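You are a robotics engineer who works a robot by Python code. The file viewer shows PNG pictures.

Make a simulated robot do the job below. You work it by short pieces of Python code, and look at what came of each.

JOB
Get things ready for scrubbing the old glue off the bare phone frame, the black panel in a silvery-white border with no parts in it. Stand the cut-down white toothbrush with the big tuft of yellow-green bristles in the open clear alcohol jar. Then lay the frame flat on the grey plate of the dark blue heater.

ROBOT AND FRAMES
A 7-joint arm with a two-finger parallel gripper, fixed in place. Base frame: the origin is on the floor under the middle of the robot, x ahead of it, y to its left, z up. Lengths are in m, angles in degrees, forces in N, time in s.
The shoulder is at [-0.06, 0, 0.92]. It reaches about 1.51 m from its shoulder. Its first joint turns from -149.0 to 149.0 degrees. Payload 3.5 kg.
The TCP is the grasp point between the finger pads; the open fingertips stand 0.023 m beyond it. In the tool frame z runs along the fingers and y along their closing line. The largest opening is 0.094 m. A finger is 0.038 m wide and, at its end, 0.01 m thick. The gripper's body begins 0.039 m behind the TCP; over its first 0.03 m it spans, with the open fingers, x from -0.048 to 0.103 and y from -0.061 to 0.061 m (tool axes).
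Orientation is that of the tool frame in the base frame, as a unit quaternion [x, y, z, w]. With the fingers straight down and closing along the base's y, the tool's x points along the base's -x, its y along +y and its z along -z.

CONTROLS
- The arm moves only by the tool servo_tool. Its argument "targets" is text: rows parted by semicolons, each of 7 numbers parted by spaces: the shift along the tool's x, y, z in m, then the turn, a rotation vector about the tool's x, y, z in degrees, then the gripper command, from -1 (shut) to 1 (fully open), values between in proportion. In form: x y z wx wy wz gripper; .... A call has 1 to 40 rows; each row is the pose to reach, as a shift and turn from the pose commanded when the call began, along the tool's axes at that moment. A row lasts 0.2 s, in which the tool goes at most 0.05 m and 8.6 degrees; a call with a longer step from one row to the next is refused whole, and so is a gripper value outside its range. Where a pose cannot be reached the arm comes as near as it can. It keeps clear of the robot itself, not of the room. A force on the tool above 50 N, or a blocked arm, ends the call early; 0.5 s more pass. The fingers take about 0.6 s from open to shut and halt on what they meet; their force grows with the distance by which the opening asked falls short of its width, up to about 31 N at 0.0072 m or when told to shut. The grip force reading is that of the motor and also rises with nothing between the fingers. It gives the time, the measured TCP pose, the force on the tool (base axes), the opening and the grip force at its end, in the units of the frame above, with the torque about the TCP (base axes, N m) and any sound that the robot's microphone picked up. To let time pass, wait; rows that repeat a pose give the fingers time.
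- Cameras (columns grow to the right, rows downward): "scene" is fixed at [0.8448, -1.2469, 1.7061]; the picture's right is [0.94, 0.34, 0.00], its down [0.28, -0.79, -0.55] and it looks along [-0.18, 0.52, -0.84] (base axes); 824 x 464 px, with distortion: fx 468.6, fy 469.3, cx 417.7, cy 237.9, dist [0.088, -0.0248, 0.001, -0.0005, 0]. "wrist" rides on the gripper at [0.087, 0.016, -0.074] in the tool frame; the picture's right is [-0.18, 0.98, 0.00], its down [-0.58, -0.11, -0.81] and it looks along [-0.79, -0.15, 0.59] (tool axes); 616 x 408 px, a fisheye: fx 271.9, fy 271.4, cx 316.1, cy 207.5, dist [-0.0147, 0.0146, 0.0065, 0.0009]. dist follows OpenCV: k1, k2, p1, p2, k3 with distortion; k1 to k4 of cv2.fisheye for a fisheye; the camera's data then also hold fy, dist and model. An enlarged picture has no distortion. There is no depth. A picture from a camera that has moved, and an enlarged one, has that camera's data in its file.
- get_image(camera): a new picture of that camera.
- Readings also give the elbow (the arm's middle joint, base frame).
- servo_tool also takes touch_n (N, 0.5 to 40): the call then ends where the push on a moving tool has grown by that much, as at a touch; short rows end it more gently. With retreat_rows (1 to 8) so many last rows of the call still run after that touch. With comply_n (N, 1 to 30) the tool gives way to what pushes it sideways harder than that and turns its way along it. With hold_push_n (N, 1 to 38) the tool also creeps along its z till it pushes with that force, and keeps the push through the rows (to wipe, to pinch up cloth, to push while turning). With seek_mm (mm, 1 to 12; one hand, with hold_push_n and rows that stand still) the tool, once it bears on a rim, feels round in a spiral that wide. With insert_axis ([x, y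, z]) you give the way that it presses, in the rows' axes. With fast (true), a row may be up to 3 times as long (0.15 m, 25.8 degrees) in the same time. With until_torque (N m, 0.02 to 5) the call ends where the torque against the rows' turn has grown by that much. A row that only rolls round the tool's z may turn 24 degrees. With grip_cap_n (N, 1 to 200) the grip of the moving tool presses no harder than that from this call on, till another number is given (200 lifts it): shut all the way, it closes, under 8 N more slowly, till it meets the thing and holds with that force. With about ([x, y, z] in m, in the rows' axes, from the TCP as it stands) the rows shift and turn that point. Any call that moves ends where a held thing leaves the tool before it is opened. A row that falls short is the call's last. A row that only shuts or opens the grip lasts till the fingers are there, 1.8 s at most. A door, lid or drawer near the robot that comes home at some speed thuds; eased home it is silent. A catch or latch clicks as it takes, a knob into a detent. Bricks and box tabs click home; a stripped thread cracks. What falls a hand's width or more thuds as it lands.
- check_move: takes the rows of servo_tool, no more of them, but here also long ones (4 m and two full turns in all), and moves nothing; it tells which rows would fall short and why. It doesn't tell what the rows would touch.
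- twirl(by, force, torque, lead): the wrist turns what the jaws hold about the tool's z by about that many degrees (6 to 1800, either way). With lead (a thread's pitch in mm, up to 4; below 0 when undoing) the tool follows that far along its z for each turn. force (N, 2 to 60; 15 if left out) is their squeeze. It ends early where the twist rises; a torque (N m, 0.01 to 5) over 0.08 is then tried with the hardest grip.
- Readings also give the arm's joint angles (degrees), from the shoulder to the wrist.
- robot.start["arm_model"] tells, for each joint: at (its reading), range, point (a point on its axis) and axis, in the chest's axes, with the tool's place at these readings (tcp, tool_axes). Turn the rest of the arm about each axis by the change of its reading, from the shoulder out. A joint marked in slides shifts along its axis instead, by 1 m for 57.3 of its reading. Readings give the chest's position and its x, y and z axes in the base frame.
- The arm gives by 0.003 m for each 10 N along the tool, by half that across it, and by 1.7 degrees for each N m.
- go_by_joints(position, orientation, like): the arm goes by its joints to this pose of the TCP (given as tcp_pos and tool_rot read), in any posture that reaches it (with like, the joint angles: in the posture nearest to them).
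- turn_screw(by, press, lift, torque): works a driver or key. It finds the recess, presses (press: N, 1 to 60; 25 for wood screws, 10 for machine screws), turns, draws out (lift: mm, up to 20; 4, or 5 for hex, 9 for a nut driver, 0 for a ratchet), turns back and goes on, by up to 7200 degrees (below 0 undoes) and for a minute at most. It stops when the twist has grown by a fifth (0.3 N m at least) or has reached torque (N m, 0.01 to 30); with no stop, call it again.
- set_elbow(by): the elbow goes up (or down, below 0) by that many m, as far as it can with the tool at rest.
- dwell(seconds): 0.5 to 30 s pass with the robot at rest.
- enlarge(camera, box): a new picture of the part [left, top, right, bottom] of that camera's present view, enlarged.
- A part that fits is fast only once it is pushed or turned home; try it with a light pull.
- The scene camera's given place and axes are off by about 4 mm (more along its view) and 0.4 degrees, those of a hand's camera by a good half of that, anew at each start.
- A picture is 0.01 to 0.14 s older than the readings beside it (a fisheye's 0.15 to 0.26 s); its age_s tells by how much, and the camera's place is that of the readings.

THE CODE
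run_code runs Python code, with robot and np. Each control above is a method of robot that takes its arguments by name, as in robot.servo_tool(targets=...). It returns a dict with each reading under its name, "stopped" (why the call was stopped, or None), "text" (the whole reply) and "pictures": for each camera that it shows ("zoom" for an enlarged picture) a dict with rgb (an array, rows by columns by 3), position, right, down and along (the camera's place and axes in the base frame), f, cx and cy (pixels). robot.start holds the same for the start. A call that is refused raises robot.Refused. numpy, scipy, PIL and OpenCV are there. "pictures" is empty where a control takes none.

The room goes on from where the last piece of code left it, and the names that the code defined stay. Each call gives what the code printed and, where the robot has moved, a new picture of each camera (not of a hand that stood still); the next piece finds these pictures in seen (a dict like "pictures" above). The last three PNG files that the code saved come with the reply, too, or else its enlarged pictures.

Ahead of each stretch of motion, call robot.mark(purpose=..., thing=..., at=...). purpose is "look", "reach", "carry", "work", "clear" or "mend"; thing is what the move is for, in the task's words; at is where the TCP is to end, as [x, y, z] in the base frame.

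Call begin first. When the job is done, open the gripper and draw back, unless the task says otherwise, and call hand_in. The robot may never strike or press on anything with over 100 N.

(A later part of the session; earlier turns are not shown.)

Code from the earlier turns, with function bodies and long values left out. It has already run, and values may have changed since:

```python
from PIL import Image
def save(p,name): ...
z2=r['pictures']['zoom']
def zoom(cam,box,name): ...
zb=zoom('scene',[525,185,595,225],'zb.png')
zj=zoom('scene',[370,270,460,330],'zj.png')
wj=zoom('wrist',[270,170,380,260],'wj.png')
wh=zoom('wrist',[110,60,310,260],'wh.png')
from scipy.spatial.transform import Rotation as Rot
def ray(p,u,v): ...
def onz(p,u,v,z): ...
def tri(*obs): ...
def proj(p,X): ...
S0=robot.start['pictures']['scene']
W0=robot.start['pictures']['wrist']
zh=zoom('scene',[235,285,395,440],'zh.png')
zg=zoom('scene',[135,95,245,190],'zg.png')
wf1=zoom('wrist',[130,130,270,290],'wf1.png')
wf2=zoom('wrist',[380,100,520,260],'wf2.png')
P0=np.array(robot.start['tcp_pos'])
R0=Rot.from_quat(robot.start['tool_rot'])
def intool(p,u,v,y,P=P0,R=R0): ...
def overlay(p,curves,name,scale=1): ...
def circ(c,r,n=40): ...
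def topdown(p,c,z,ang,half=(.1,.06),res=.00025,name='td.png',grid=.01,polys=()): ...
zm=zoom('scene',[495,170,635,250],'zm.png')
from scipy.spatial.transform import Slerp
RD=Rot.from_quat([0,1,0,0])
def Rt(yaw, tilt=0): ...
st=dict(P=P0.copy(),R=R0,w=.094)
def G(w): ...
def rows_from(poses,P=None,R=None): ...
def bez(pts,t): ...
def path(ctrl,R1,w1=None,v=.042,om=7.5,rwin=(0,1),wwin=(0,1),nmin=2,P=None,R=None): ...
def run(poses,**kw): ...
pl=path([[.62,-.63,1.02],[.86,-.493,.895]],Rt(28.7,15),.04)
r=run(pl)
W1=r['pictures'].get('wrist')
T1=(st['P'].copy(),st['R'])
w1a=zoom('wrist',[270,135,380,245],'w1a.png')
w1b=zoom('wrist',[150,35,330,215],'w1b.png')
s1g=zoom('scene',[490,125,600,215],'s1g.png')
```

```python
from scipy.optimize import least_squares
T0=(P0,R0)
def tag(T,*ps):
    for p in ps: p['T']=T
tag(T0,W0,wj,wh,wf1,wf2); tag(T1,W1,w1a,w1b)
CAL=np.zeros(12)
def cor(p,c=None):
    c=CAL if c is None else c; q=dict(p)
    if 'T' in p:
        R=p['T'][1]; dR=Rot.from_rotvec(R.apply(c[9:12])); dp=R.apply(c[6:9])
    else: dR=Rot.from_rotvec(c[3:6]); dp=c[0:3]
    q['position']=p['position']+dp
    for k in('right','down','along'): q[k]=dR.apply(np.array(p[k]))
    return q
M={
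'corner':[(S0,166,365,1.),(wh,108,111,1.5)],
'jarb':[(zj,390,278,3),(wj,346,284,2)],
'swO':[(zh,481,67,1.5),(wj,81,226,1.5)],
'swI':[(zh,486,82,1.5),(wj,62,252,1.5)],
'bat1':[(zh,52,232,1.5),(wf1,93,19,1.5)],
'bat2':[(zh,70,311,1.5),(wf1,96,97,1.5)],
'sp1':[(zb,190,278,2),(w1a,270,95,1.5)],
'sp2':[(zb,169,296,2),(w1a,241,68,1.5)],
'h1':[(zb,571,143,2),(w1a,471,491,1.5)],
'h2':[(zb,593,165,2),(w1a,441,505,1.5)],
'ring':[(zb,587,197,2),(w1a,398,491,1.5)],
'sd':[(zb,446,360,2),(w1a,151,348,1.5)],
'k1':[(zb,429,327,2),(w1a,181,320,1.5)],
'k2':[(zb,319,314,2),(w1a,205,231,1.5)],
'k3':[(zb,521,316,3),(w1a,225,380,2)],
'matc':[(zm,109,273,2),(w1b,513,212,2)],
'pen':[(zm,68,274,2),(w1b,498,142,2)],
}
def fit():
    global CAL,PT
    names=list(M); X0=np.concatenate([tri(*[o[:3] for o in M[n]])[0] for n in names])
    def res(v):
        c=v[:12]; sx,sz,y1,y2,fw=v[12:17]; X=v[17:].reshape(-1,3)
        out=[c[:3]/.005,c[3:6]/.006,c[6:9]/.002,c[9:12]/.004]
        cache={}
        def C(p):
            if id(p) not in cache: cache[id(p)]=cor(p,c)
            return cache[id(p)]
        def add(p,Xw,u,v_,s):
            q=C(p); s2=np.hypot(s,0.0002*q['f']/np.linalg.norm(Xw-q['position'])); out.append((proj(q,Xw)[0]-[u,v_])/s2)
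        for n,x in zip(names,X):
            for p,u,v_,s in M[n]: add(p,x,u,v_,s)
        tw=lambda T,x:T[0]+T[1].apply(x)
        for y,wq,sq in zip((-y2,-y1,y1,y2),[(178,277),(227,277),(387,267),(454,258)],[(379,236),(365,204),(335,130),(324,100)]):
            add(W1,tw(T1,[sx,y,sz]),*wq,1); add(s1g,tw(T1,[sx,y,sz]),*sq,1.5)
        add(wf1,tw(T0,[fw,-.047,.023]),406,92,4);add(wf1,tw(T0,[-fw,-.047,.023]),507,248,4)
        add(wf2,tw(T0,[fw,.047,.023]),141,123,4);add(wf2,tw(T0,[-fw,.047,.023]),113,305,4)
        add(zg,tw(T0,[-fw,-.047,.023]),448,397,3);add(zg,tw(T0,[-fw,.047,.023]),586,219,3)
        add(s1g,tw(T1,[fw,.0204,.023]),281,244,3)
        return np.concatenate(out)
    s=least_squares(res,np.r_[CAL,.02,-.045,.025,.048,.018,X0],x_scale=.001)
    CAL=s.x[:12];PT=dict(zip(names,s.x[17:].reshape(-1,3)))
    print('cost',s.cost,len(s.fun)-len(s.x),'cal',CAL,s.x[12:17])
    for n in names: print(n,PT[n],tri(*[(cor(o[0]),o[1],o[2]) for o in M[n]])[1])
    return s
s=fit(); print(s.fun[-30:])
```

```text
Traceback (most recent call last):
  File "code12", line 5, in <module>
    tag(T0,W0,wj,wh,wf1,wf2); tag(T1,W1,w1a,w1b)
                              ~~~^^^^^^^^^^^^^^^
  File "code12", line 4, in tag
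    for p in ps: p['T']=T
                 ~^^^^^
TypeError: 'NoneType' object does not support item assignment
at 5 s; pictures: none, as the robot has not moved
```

```python
W1=robot.get_image(camera='wrist')['pictures']['wrist']
tag(T1,W1,w1a,w1b)
CAL=np.zeros(12)
def cor(p,c=None):
    c=CAL if c is None else c; q=dict(p)
    if 'T' in p:
        R=p['T'][1]; dR=Rot.from_rotvec(R.apply(c[9:12])); dp=R.apply(c[6:9])
    else: dR=Rot.from_rotvec(c[3:6]); dp=c[0:3]
    q['position']=p['position']+dp
    for k in('right','down','along'): q[k]=dR.apply(np.array(p[k]))
    return q
M={
'corner':[(S0,166,365,1.),(wh,108,111,1.5)],
'jarb':[(zj,390,278,3),(wj,346,284,2)],
'swO':[(zh,481,67,1.5),(wj,81,226,1.5)],
'swI':[(zh,486,82,1.5),(wj,62,252,1.5)],
'bat1':[(zh,52,232,1.5),(wf1,93,19,1.5)],
'bat2':[(zh,70,311,1.5),(wf1,96,97,1.5)],
'sp1':[(zb,190,278,2),(w1a,270,95,1.5)],
'sp2':[(zb,169,296,2),(w1a,241,68,1.5)],
'h1':[(zb,571,143,2),(w1a,471,491,1.5)],
'h2':[(zb,593,165,2),(w1a,441,505,1.5)],
'ring':[(zb,587,197,2),(w1a,398,491,1.5)],
'sd':[(zb,446,360,2),(w1a,151,348,1.5)],
'k1':[(zb,429,327,2),(w1a,181,320,1.5)],
'k2':[(zb,319,314,2),(w1a,205,231,1.5)],
'k3':[(zb,521,316,3),(w1a,225,380,2)],
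'matc':[(zm,109,273,2),(w1b,513,212,2)],
'pen':[(zm,68,274,2),(w1b,498,142,2)],
}
def fit():
    global CAL,PT
    names=list(M); X0=np.concatenate([tri(*[o[:3] for o in M[n]])[0] for n in names])
    def res(v):
        c=v[:12]; sx,sz,y1,y2,fw=v[12:17]; X=v[17:].reshape(-1,3)
        out=[c[:3]/.005,c[3:6]/.006,c[6:9]/.002,c[9:12]/.004]
        cache={}
        def C(p):
            if id(p) not in cache: cache[id(p)]=cor(p,c)
            return cache[id(p)]
        def add(p,Xw,u,v_,s):
            q=C(p); s2=np.hypot(s,0.0002*q['f']/np.linalg.norm(Xw-q['position'])); out.append((proj(q,Xw)[0]-[u,v_])/s2)
        for n,x in zip(names,X):
            for p,u,v_,s in M[n]: add(p,x,u,v_,s)
        tw=lambda T,x:T[0]+T[1].apply(x)
        for y,wq,sq in zip((-y2,-y1,y1,y2),[(178,277),(227,277),(387,267),(454,258)],[(379,236),(365,204),(335,130),(324,100)]):
            add(W1,tw(T1,[sx,y,sz]),*wq,1); add(s1g,tw(T1,[sx,y,sz]),*sq,1.5)
        add(wf1,tw(T0,[fw,-.047,.023]),406,92,4);add(wf1,tw(T0,[-fw,-.047,.023]),507,248,4)
        add(wf2,tw(T0,[fw,.047,.023]),141,123,4);add(wf2,tw(T0,[-fw,.047,.023]),113,305,4)
        add(zg,tw(T0,[-fw,-.047,.023]),448,397,3);add(zg,tw(T0,[-fw,.047,.023]),586,219,3)
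        add(s1g,tw(T1,[fw,.0204,.023]),281,244,3)
        return np.concatenate(out)
    s=least_squares(res,np.r_[CAL,.02,-.045,.025,.048,.018,X0],x_scale=.001)
    CAL=s.x[:12];PT=dict(zip(names,s.x[17:].reshape(-1,3)))
    print('cost',s.cost,len(s.fun)-len(s.x),'cal',CAL,s.x[12:17])
    for n in names: print(n,PT[n],tri(*[(cor(o[0]),o[1],o[2]) for o in M[n]])[1])
    return s
s=fit(); print(s.fun[-30:])
```

```text
cost 81.15060495299369 42 cal [ 0.0049 -0.0033 -0.0061  0.0074  0.0042 -0.008   0.0023 -0.0004 -0.0003
  0.0003 -0.0015  0.0029] [ 0.0252 -0.0465  0.0221  0.0402  0.0185]
corner [ 0.2674 -1.1129  0.7612] [0.0007, 0.0007]
jarb [ 0.6904 -0.8365  0.7663] [0.0003, 0.0003]
swO [ 0.5594 -0.9125  0.8232] [0.0006, 0.0006]
swI [ 0.5684 -0.922   0.8264] [0.0001, 0.0001]
bat1 [ 0.3453 -1.104   0.8129] [0.0001, 0.0001]
bat2 [ 0.3853 -1.1419  0.8103] [0.0017, 0.0017]
sp1 [ 0.9016 -0.4854  0.7697] [0.0002, 0.0002]
sp2 [ 0.8985 -0.4915  0.7697] [0.0004, 0.0004]
h1 [ 0.9735 -0.418   0.7665] [0.0004, 0.0004]
h2 [ 0.9791 -0.4224  0.7665] [0.0006, 0.0006]
ring [ 0.9792 -0.4318  0.7661] [0.0004, 0.0004]
sd [ 0.9573 -0.4903  0.7717] [0.0006, 0.0006]
k1 [ 0.9505 -0.4858  0.772 ] [0.0016, 0.0016]
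k2 [ 0.9292 -0.4881  0.7722] [0.0001, 0.0001]
k3 [ 0.9683 -0.472   0.7637] [0.0031, 0.0031]
matc [ 0.8392 -0.5277  0.7611] [0.0001, 0.0001]
pen [ 0.8231 -0.536   0.7638] [0.0001, 0.0001]
[-0.6144  0.157   0.3468  0.6807 -0.907   0.1355  0.8615  0.5535 -1.2104
 -0.0917  0.2402 -0.4694 -1.0968 -0.1368 -0.6114 -0.5335  2.4479 -1.0299
  2.3405 -0.2499  1.4894 -0.5513  0.777   0.8639 -0.6178 -1.9999 -1.8548
  0.8087  0.3675 -0.0237]
at 5 s; pictures: none, as the robot has not moved
```

```python
M['bat1']=[(zh,73,340,1.5),(wf1,93,19,1.5)];M['bat2']=[(zh,99,422,1.5),(wf1,96,97,1.5)]
for k in('k1','k2','k3'): M.pop(k)
s=fit()
print('handle end',tri((cor(zb),221,254),(cor(w1a),333,131)))
print('neck',tri((cor(zb),398,228),(cor(w1a),356,315)))
print('head tip',tri((cor(zb),527,205),(cor(w1a),376,450)))
a=topdown(cor(zb),(.912,-.476),.762,28.7,half=(.08,.045),res=.0002,name=None)
b=topdown(cor(w1a),(.912,-.476),.762,28.7,half=(.08,.045),res=.0002,name=None)
Image.fromarray(np.vstack([a,b])).save('td.png')
```

```text
cost 17.692595657057424 39 cal [ 0.0035 -0.002  -0.0026  0.0044  0.0018 -0.0078  0.0016 -0.0006 -0.0004
 -0.0023  0.0026  0.0032] [ 0.025  -0.0466  0.0219  0.04    0.0182]
corner [ 0.2667 -1.1135  0.7587] [0.0001, 0.0001]
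jarb [ 0.6903 -0.836   0.7636] [0.0003, 0.0003]
swO [ 0.5588 -0.9121  0.8213] [0.0004, 0.0004]
swI [ 0.5679 -0.9216  0.8243] [0.0001, 0.0001]
bat1 [ 0.3706 -1.1537  0.7615] [0.0006, 0.0006]
bat2 [ 0.4149 -1.192   0.762 ] [0.0005, 0.0005]
sp1 [ 0.9019 -0.4851  0.7683] [0.0002, 0.0002]
sp2 [ 0.8988 -0.4912  0.7683] [0.0, 0.0]
h1 [ 0.9743 -0.4174  0.7647] [0.0, 0.0]
h2 [ 0.9799 -0.4217  0.7647] [0.0002, 0.0002]
ring [ 0.9799 -0.4312  0.7644] [0.0001, 0.0001]
sd [ 0.9578 -0.4899  0.7702] [0.0001, 0.0001]
matc [ 0.8392 -0.5275  0.76  ] [0.0005, 0.0005]
pen [ 0.823  -0.5359  0.7628] [0.0003, 0.0003]
handle end (array([ 0.9074, -0.472 ,  0.763 ]), [0.0001, 0.0001])
neck (array([ 0.9419, -0.4545,  0.7648]), [0.0009, 0.0009])
head tip (array([ 0.9676, -0.441 ,  0.7686]), [0.0002, 0.0002])
at 5 s; pictures: td.png
```

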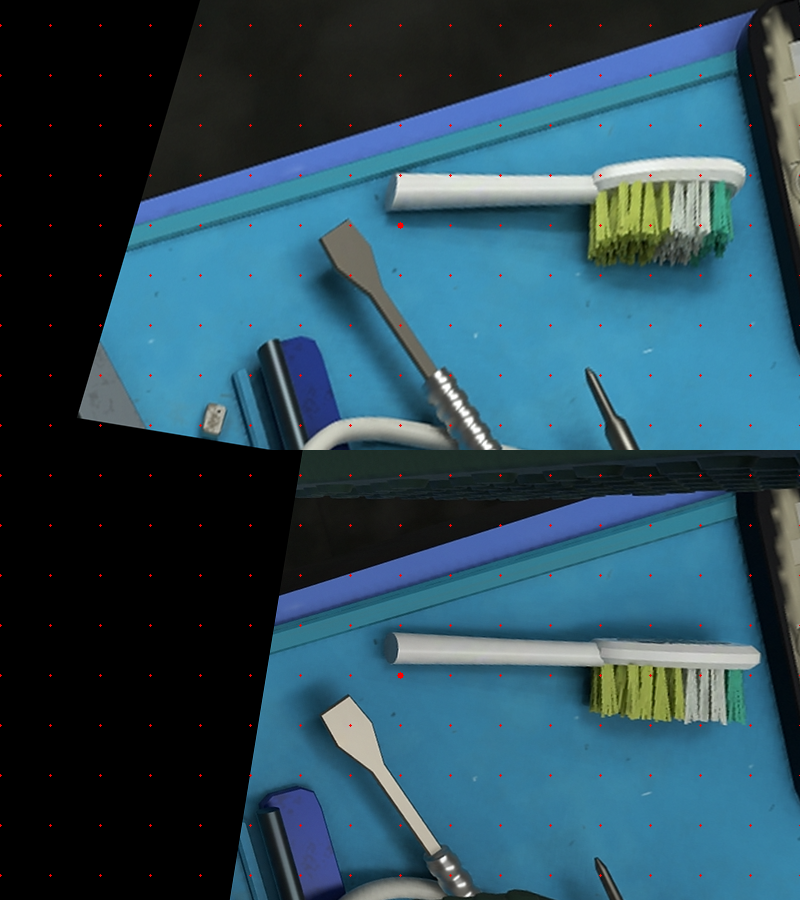

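```python
E=np.array([.9074,-.472,.763]); yawb=27.0; db=np.array([np.cos(np.radians(yawb)),np.sin(np.radians(yawb)),0]); nb=np.array([-db[1],db[0],0])
Rg=Rt(yawb,24); CORN=np.array([-.0185,0,.023])
cg=E+.017*db; cg[2]=.7607
Pg=cg-Rg.apply(CORN); print(Pg)
robot.mark(purpose='reach',thing='cut-down white toothbrush',at=Pg.tolist())
pl=path([Pg+[0,0,.085],Pg+[0,0,.025]],Rg,.015,v=.03)
print(robot.check_move(targets=rows_from(pl))['text'])
r=run(pl); T2=(st['P'].copy(),st['R'])
w2a=zoom('wrist',[245,110,385,250],'w2a.png'); tag(T2,w2a)
s2g=zoom('scene',[515,170,605,225],'s2g.png')
```

```text
[ 0.9158 -0.4677  0.7892]
every row is in reach
time_s: 7.0
tcp_pos: [0.9169, -0.4674, 0.814]
tool_rot: [-0.231, 0.95, -0.048, -0.203]
force: [0.5, -0.9, -0.1]
ft_torque: [-0.01, 0.05, -0.02]
grip_width: 0.0139
gripper_force: 0.0
joint angles: [22.7, 92.7, 16.4, 17.3, -19.2, -107.9, -53.4]
elbow: [0.8901, -0.3947, 0.9662]
joints allow a turn about the tool's z of: [20.0, -110.0]
chest position: [-0.0599, -0.0003, 0.9185]
chest axes: [[1.0, 0.0, 0.0001], [0.0, 1.0, 0.0005], [-0.0001, -0.0005, 1.0]]
miss [ 0.0011  0.0003 -0.0002] [0.0919 0.1456 0.3019]
4.10 times; it has an f, cx and cy of its own 1114.7 312.8 432.6 (616, 616, 3)
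8.41 times; it has an f, cx and cy of its own 3942.9 -773.6 567.6 (460, 824, 3)
at 7 s; pictures: scene, wrist, w2a.png, s2g.png
```

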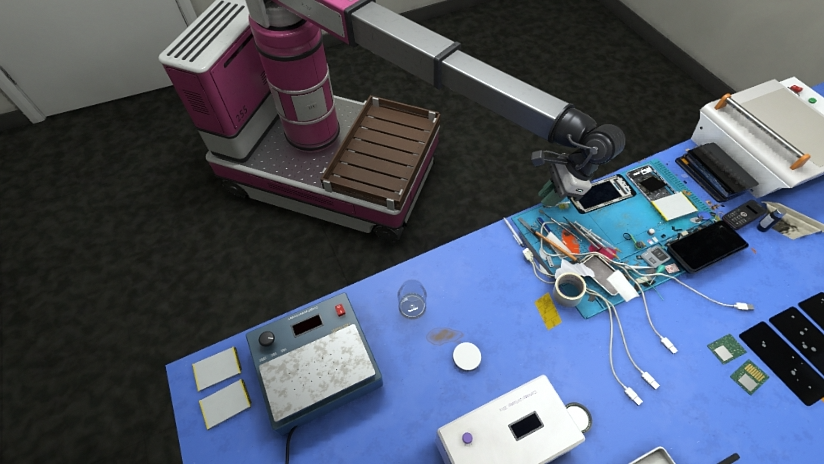

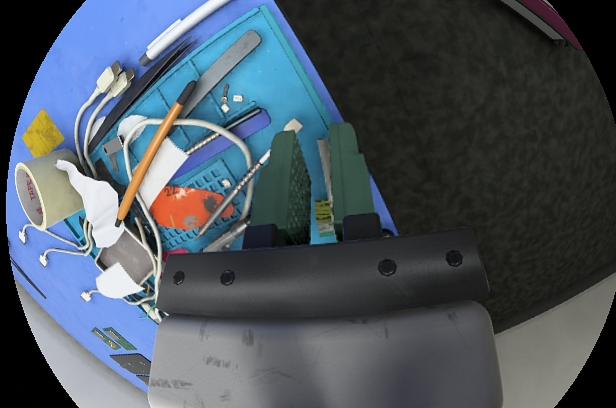

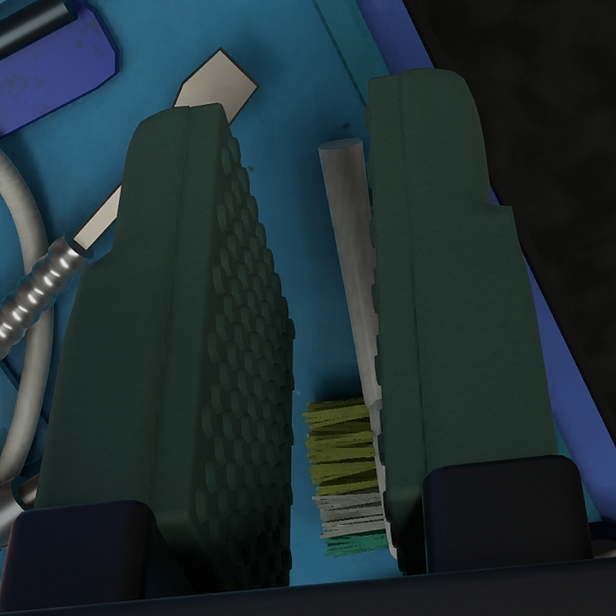

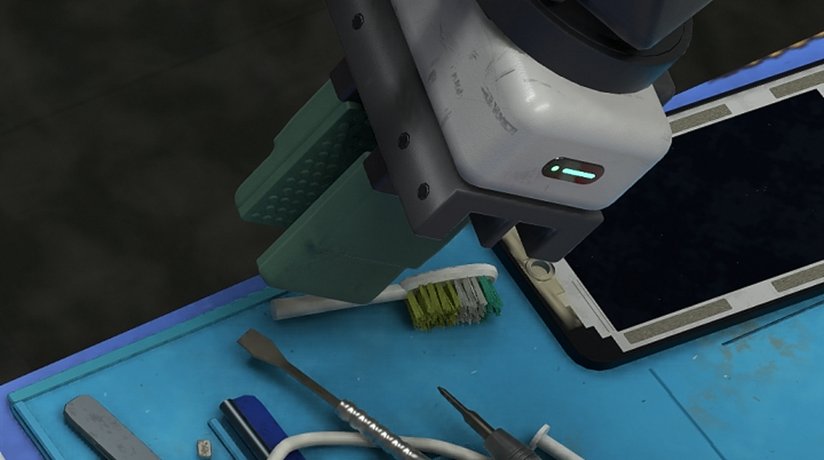

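```python
print(proj(cor(w2a),[PT['sp1'],PT['sp2'],E]))
print('sp1',tri((cor(zb),190,278),(cor(w2a),258,86)),tri((cor(w1a),270,95),(cor(w2a),258,86)))
print('end',tri((cor(zb),221,254),(cor(w2a),340,145)),tri((cor(w1a),333,131),(cor(w2a),340,145)))
print('speck',tri((cor(zb),245,322),(cor(w2a),251,169)),tri((cor(zb),245,322),(cor(w1a),258,144)))
tw=lambda T,x:T[0]+T[1].apply(x)
fp=[tw(T2,[x,y,.023]) for x in(-.0185,.0185) for y in(-.017,-.007,.007,.017)]+[tw(T2,[.025,y,-.0466]) for y in(-.04,-.0219,.0219)]
overlay(cor(s2g),[fp,[E]],'o1.png');overlay(cor(w2a),[fp,[E,E+.017*db+[0,0,.0007],E+.038*db+[0,0,.0018]]],'o2.png')
```

```text
[[254.5091  86.8725]
 [216.0458  48.5833]
 [338.1592 146.2149]]
sp1 (array([ 0.902 , -0.4846,  0.7679]), [0.0002, 0.0002]) (array([ 0.902 , -0.4849,  0.7678]), [0.0002, 0.0002])
end (array([ 0.9074, -0.4718,  0.7628]), [0.0002, 0.0002]) (array([ 0.9073, -0.4719,  0.7628]), [0.0001, 0.0001])
speck (array([ 0.9165, -0.483 ,  0.7563]), [0.0, 0.0]) (array([ 0.9168, -0.4831,  0.757 ]), [0.0005, 0.0005])
at 7 s; pictures: o1.png, o2.png
```

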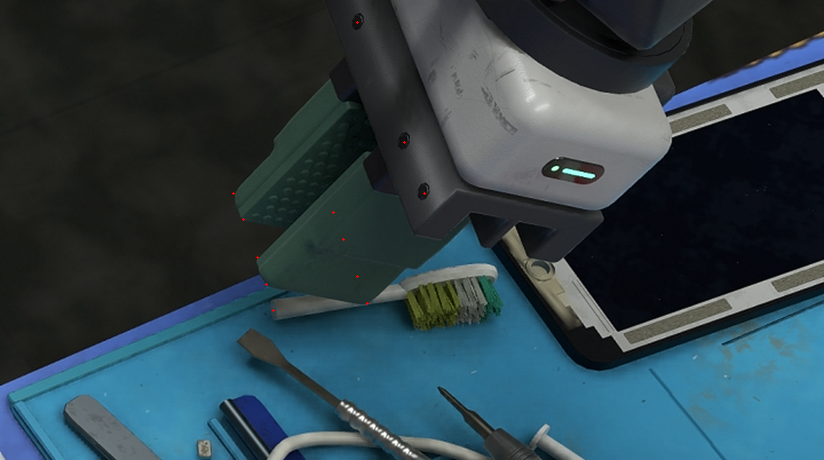

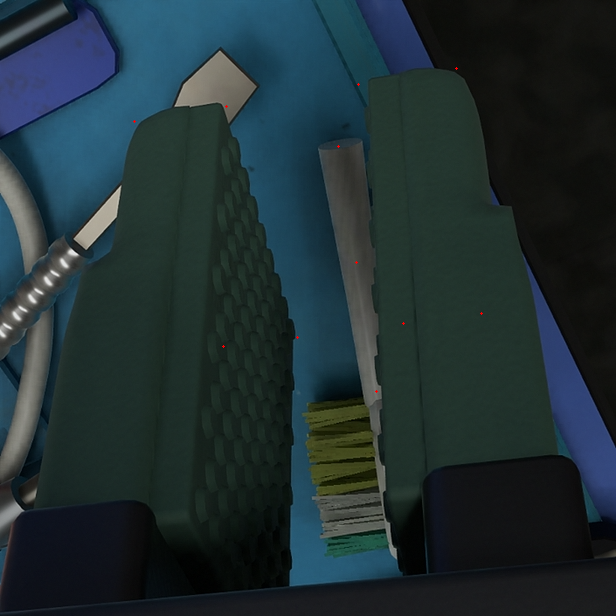

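```python
cg=E+.0175*db; cg[2]=.7600
Pg=cg-Rg.apply(CORN)
pl=path([Pg],st['R'],.015,v=.006)
r=run(pl,touch_n=3)
print(r['stopped'], st['P']+st['R'].apply(CORN))
s3g=zoom('scene',[520,180,600,230],'s3g.png')
w3a=zoom('wrist',[245,110,385,250],'w3a.png'); tag((st['P'].copy(),st['R']),w3a)
```

```text
time_s: 9.1
tcp_pos: [0.9163, -0.4671, 0.7913]
tool_rot: [-0.231, 0.95, -0.048, -0.203]
force: [0.9, -1.2, -0.3]
ft_torque: [0.02, 0.04, -0.01]
grip_width: 0.0139
gripper_force: 0.1
joint angles: [22.8, 91.5, 16.3, 17.3, -19.0, -106.8, -53.1]
elbow: [0.8842, -0.399, 0.9451]
joints allow a turn about the tool's z of: [20.0, -120.0]
chest position: [-0.0599, -0.0003, 0.9185]
chest axes: [[1.0, 0.0, 0.0001], [0.0, 1.0, 0.0005], [-0.0001, -0.0005, 1.0]]
stopped in row 7: the force on the tool changed by as much as was asked; the commanded pose now lies on the row's line, as far along as the tool got
miss [0.     0.0004 0.0028] [0. 0. 0.]
stopped in row 7: the force on the tool changed by as much as was asked; the commanded pose now lies on the row's line, as far along as the tool got [ 0.9229 -0.4636  0.7628]
9.24 times; it has an f, cx and cy of its own 4330.7 -890.9 532.1 (460, 824, 3)
4.10 times; it has an f, cx and cy of its own 1114.7 312.8 432.6 (616, 616, 3)
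at 9 s; pictures: scene, wrist, s3g.png, w3a.png
```

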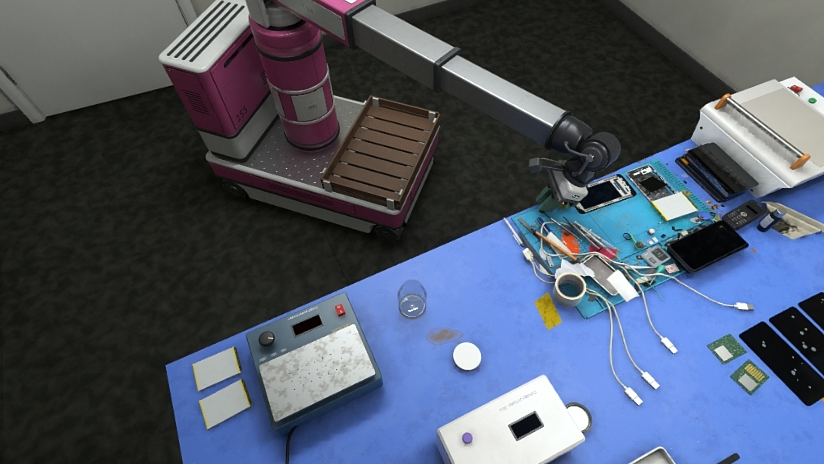

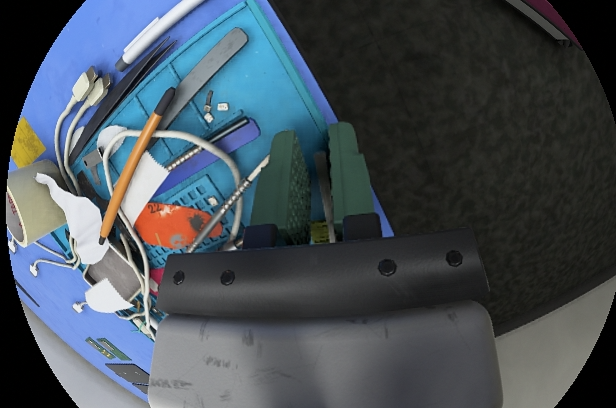

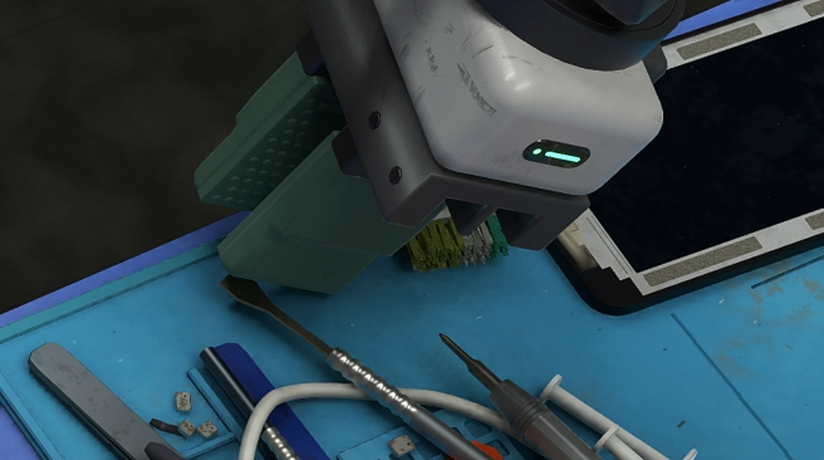

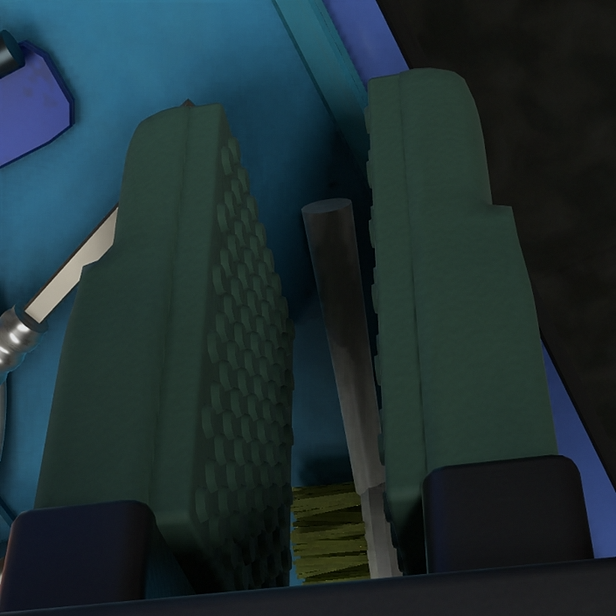

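```python
T3=(st['P'].copy(),st['R'])
print(proj(cor(w3a),[PT['sp1'],PT['sp2'],E]),proj(cor(s3g),[PT['sp1'],PT['sp2']]))
print('end',tri((cor(zb),221,254),(cor(w3a),327,205)))
def loc(X): d=X-E; return (d@db,d@nb)
polys=[[loc(tw(T3,[x,sg*y,.023])) for x,y in [(-.019,.007),(-.019,.017),(.019,.017),(.019,.007)]] for sg in(1,-1)]
a=topdown(cor(zb),E,.762,yawb,half=(.04,.025),res=.0001,name=None,polys=polys)
b=topdown(cor(w1a),E,.762,yawb,half=(.04,.025),res=.0001,name=None,polys=polys)
Image.fromarray(np.vstack([a,b])).save('td.png')
```

```text
[[238.2607 140.8901]
 [193.842   97.7754]
 [334.2961 205.0214]] [[234.5812 268.533 ]
 [218.6588 282.541 ]]
end (array([ 0.9074, -0.4729,  0.7642]), [0.0001, 0.0001])
at 9 s; pictures: td.png
```

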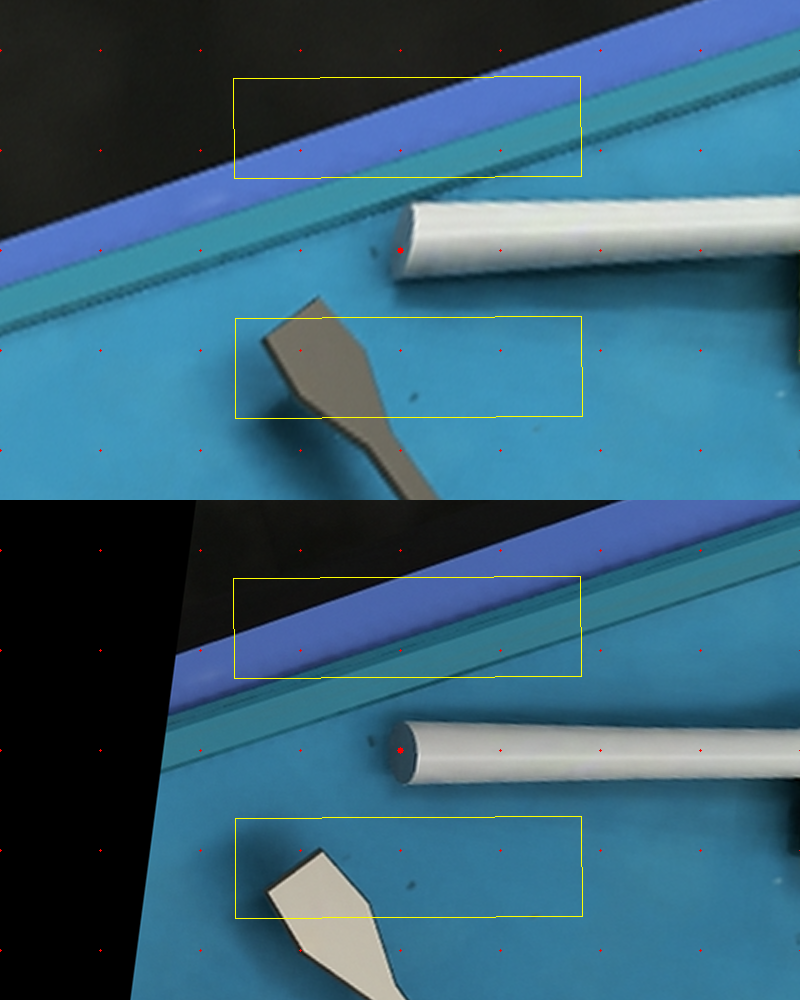

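```python
p=st['P'].copy();R=st['R']
p1=p-.0035*nb
poses=[(p-.0015*nb+[0,0,.0002],R,.010),(p1+[0,0,.0002],R,.010),(p1,R,.010),(p1+[0,0,-.0007],R,.010),(p1+[0,0,-.0014],R,.010),(p1+[0,0,-.0019],R,.010)]
r=run(poses,touch_n=3)
print(r['stopped'], st['P']+st['R'].apply(CORN))
w4a=zoom('wrist',[245,110,385,250],'w4a.png'); tag((st['P'].copy(),st['R']),w4a)
```

```text
time_s: 10.8
tcp_pos: [0.9179, -0.4702, 0.7917]
tool_rot: [-0.231, 0.95, -0.048, -0.203]
force: [-0.2, 1.0, 0.5]
ft_torque: [0.03, -0.05, 0.0]
grip_width: 0.01
gripper_force: 0.1
joint angles: [22.8, 91.5, 16.4, 17.4, -19.0, -106.7, -53.1]
elbow: [0.8896, -0.3984, 0.9467]
joints allow a turn about the tool's z of: [20.0, -120.0]
chest position: [-0.0599, -0.0003, 0.9185]
chest axes: [[1.0, 0.0, 0.0001], [0.0, 1.0, 0.0005], [-0.0001, -0.0005, 1.0]]
stopped in row 6: the force on the tool changed by as much as was asked; the commanded pose now lies on the row's line, as far along as the tool got
miss [0.     0.     0.0023] [0. 0. 0.]
stopped in row 6: the force on the tool changed by as much as was asked; the commanded pose now lies on the row's line, as far along as the tool got [ 0.9245 -0.4667  0.7632]
4.10 times; it has an f, cx and cy of its own 1114.7 312.8 432.6 (616, 616, 3)
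at 11 s; pictures: scene, wrist, w4a.png
```

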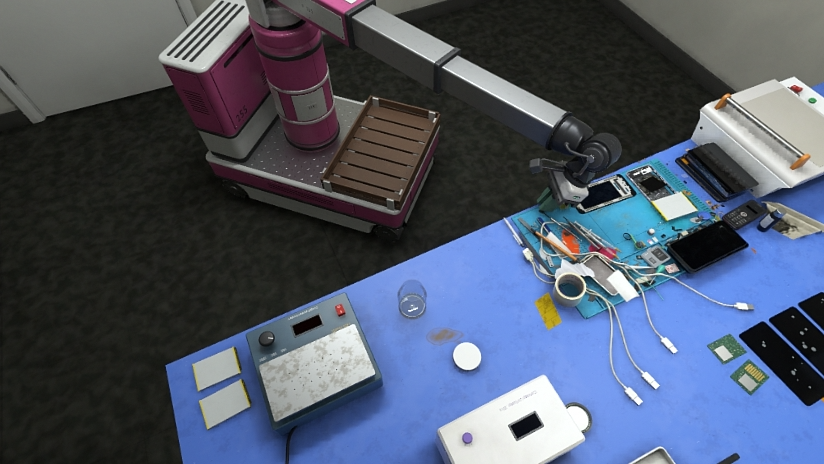

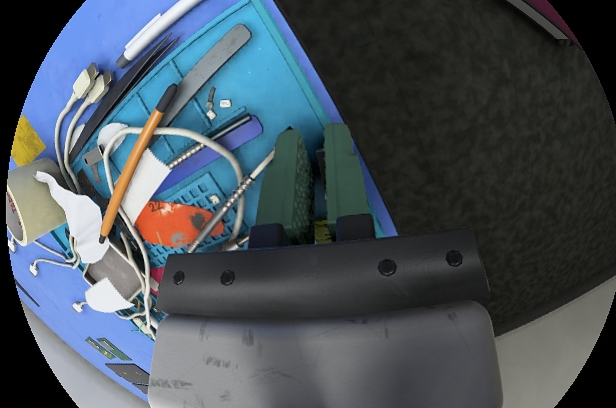

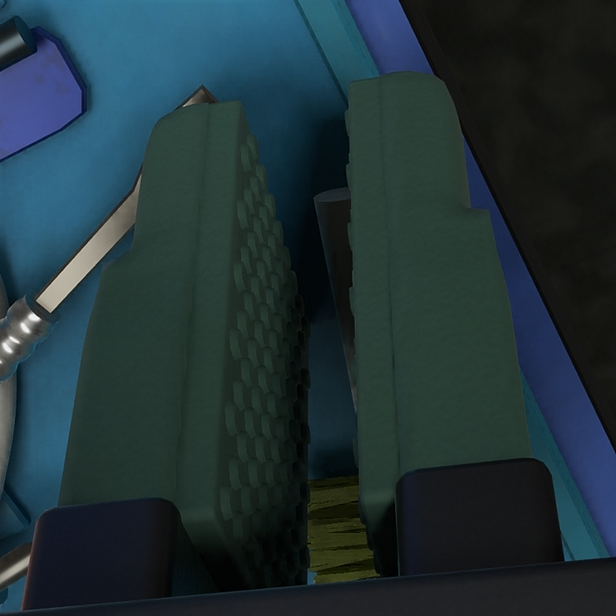

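```python
p=st['P'].copy();R=st['R']
p1=p+[0,0,-.0012]
r=run([(p1,R,.010),(p1,R,0),(p1,R,0),(p1,R,0)],grip_cap_n=15)
print(r['stopped'], st['P']+st['R'].apply(CORN))
w5a=zoom('wrist',[245,110,385,250],'w5a.png'); tag((st['P'].copy(),st['R']),w5a)
s5g=zoom('scene',[520,180,600,230],'s5g.png')
```

```text
time_s: 12.1
tcp_pos: [0.918, -0.4705, 0.7916]
tool_rot: [-0.231, 0.95, -0.045, -0.203]
force: [0.2, 0.7, 2.7]
mean force: [-0.19, 0.9, 2.49]
ft_torque: [0.06, 0.0, 0.01]
grip_width: 0.0048
gripper_force: 16.1
joint angles: [22.8, 91.5, 16.4, 17.4, -18.7, -106.8, -53.2]
elbow: [0.8895, -0.4009, 0.9462]
joints allow a turn about the tool's z of: [20.0, -120.0]
chest position: [-0.0601, -0.001, 0.9189]
chest axes: [[1.0, 0.0, 0.0001], [0.0, 1.0, 0.0004], [-0.0001, -0.0004, 1.0]]
miss [ 0.0001 -0.0003  0.0011] [ 0.3268  0.0795 -0.0698]
None [ 0.9246 -0.4668  0.7631]
4.10 times; it has an f, cx and cy of its own 1114.7 312.8 432.6 (616, 616, 3)
9.24 times; it has an f, cx and cy of its own 4330.7 -890.9 532.1 (460, 824, 3)
at 12 s; pictures: scene, wrist, w5a.png, s5g.png
```

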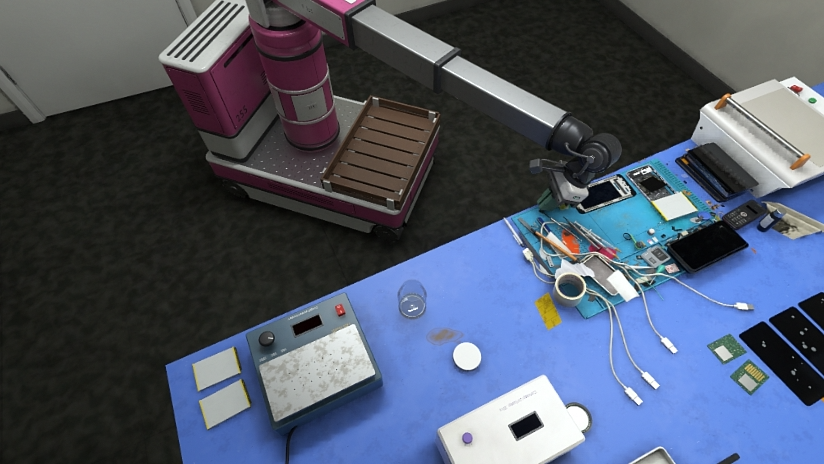

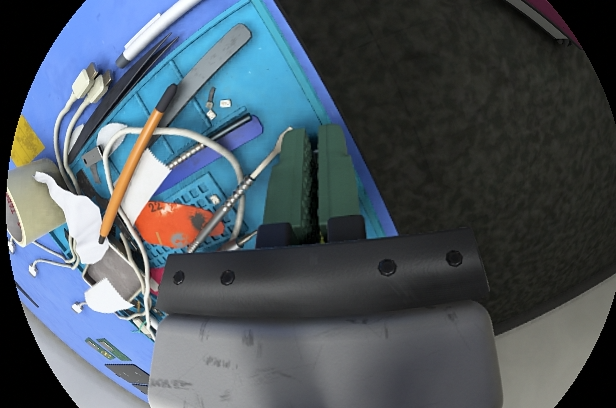

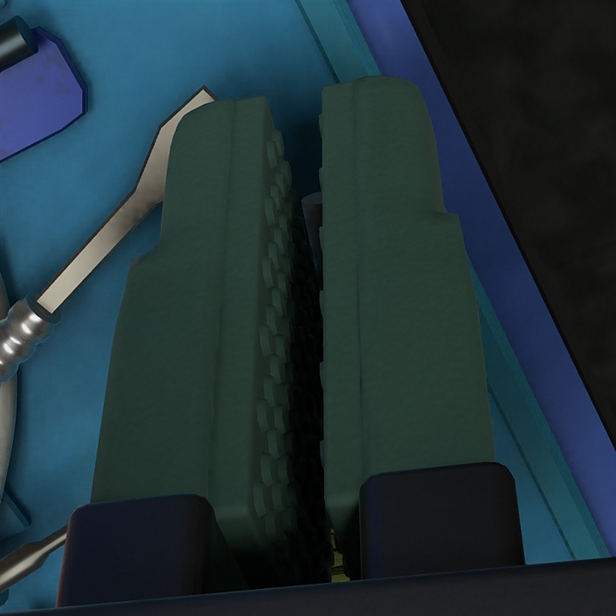

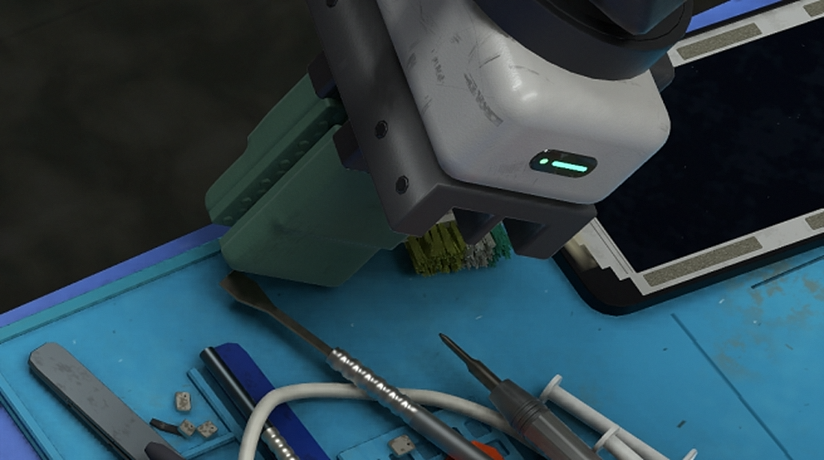

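```python
robot.mark(purpose='carry',thing='cut-down white toothbrush',at=[.695,-.826,.862])
p=st['P'].copy();R=st['R']
r=run(path([p+[0,0,.03],p+[0,-.004,.05]],R,0,v=.015))
T6=(st['P'].copy(),st['R'])
w6a=zoom('wrist',[245,130,385,270],'w6a.png'); tag(T6,w6a)
s6g=zoom('scene',[525,168,605,218],'s6g.png')
```

```text
time_s: 13.8
tcp_pos: [0.9178, -0.4725, 0.8399]
tool_rot: [-0.231, 0.95, -0.046, -0.203]
force: [-0.2, -0.5, 0.2]
ft_torque: [-0.03, 0.02, 0.02]
grip_width: 0.0048
gripper_force: 16.5
joint angles: [23.0, 94.0, 16.5, 17.5, -19.1, -109.1, -54.2]
elbow: [0.8879, -0.4005, 0.9919]
joints allow a turn about the tool's z of: [20.0, -110.0]
chest position: [-0.0601, -0.0011, 0.9189]
chest axes: [[1.0, 0.0, 0.0001], [0.0, 1.0, 0.0006], [-0.0001, -0.0006, 1.0]]
miss [-0.0002  0.002  -0.0017] [-0.109  -0.0265  0.0233]
4.17 times; it has an f, cx and cy of its own 1134.1 312.9 342.5 (616, 616, 3)
9.24 times; it has an f, cx and cy of its own 4330.7 -935.8 641.5 (460, 824, 3)
at 14 s; pictures: scene, wrist, w6a.png, s6g.png
```

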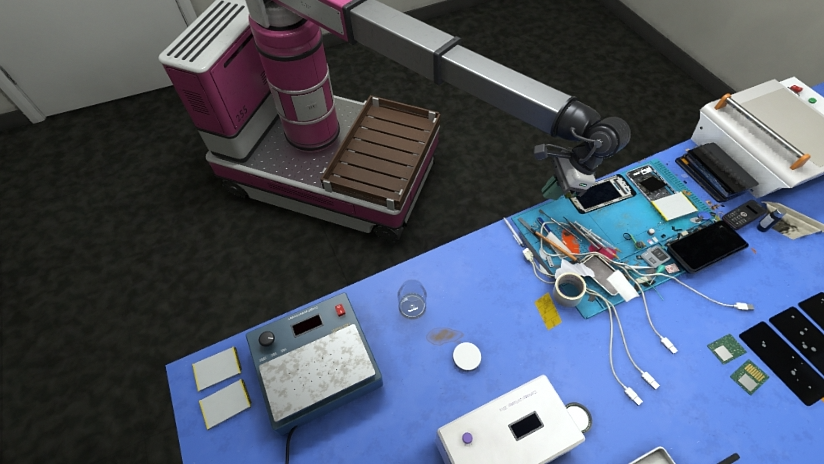

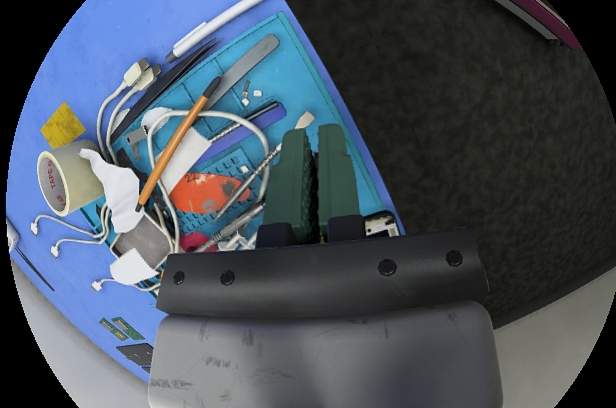

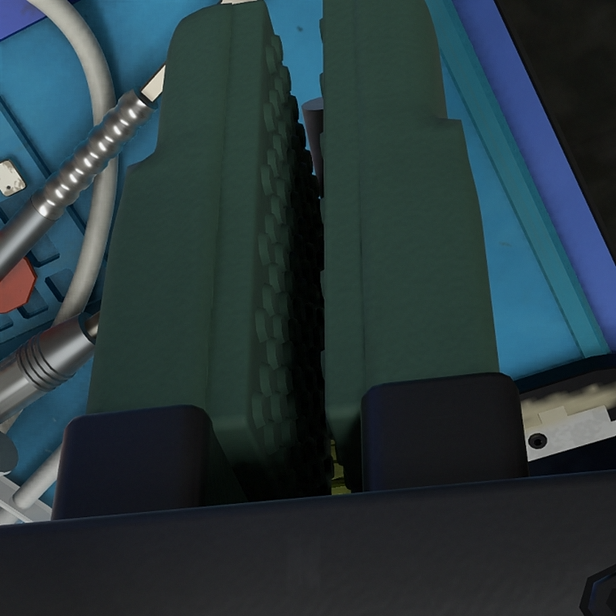

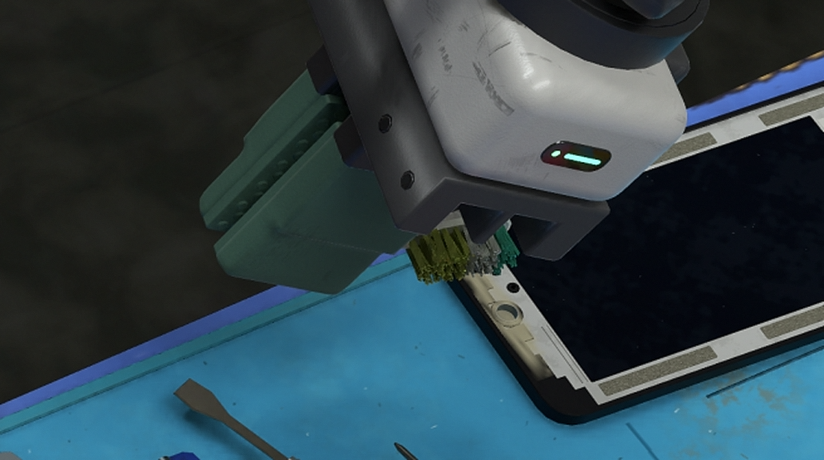

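```python
T5=w5a['T']
inT=lambda T,X:T[1].inv().apply(np.array(X)-T[0])
bE=inT(T5,[.9074,-.4722,.7640]);bN=inT(T5,[.9419,-.4545,.766]);bH=inT(T5,[.9676,-.441,.768]);print(bE,bN,bH)
for b in(bE,bN,bH): b[1]=0
cj=cor(zj)
for z in(.758,.76,.762): print(z,onz(cj,390,284.5,z))
for z in(.835,.84,.845): print(z,onz(cj,390,153,z))
J=np.array([.6902,-.8362])
cs=[circ([*J,.76],.029),circ([*J,.840],.026),circ([*J,.840],.024)]
overlay(cj,cs,'o1.png',2);overlay(cor(wj),cs,'o2.png',2)
print('tape',onz(cor(z2),416,378,.808))
```

```text
[-0.0019  0.0031  0.0294] [-0.0365  0.0031  0.0118] [-0.0622  0.0033 -0.0019]
0.758 [ 0.6902 -0.8351  0.758 ]
0.76 [ 0.6905 -0.836   0.76  ]
0.762 [ 0.6908 -0.8369  0.762 ]
0.835 [ 0.6901 -0.8325  0.835 ]
0.84 [ 0.691  -0.8349  0.84  ]
0.845 [ 0.6919 -0.8373  0.845 ]
tape [ 0.999  -0.6978  0.808 ]
at 14 s; pictures: o1.png, o2.png
```

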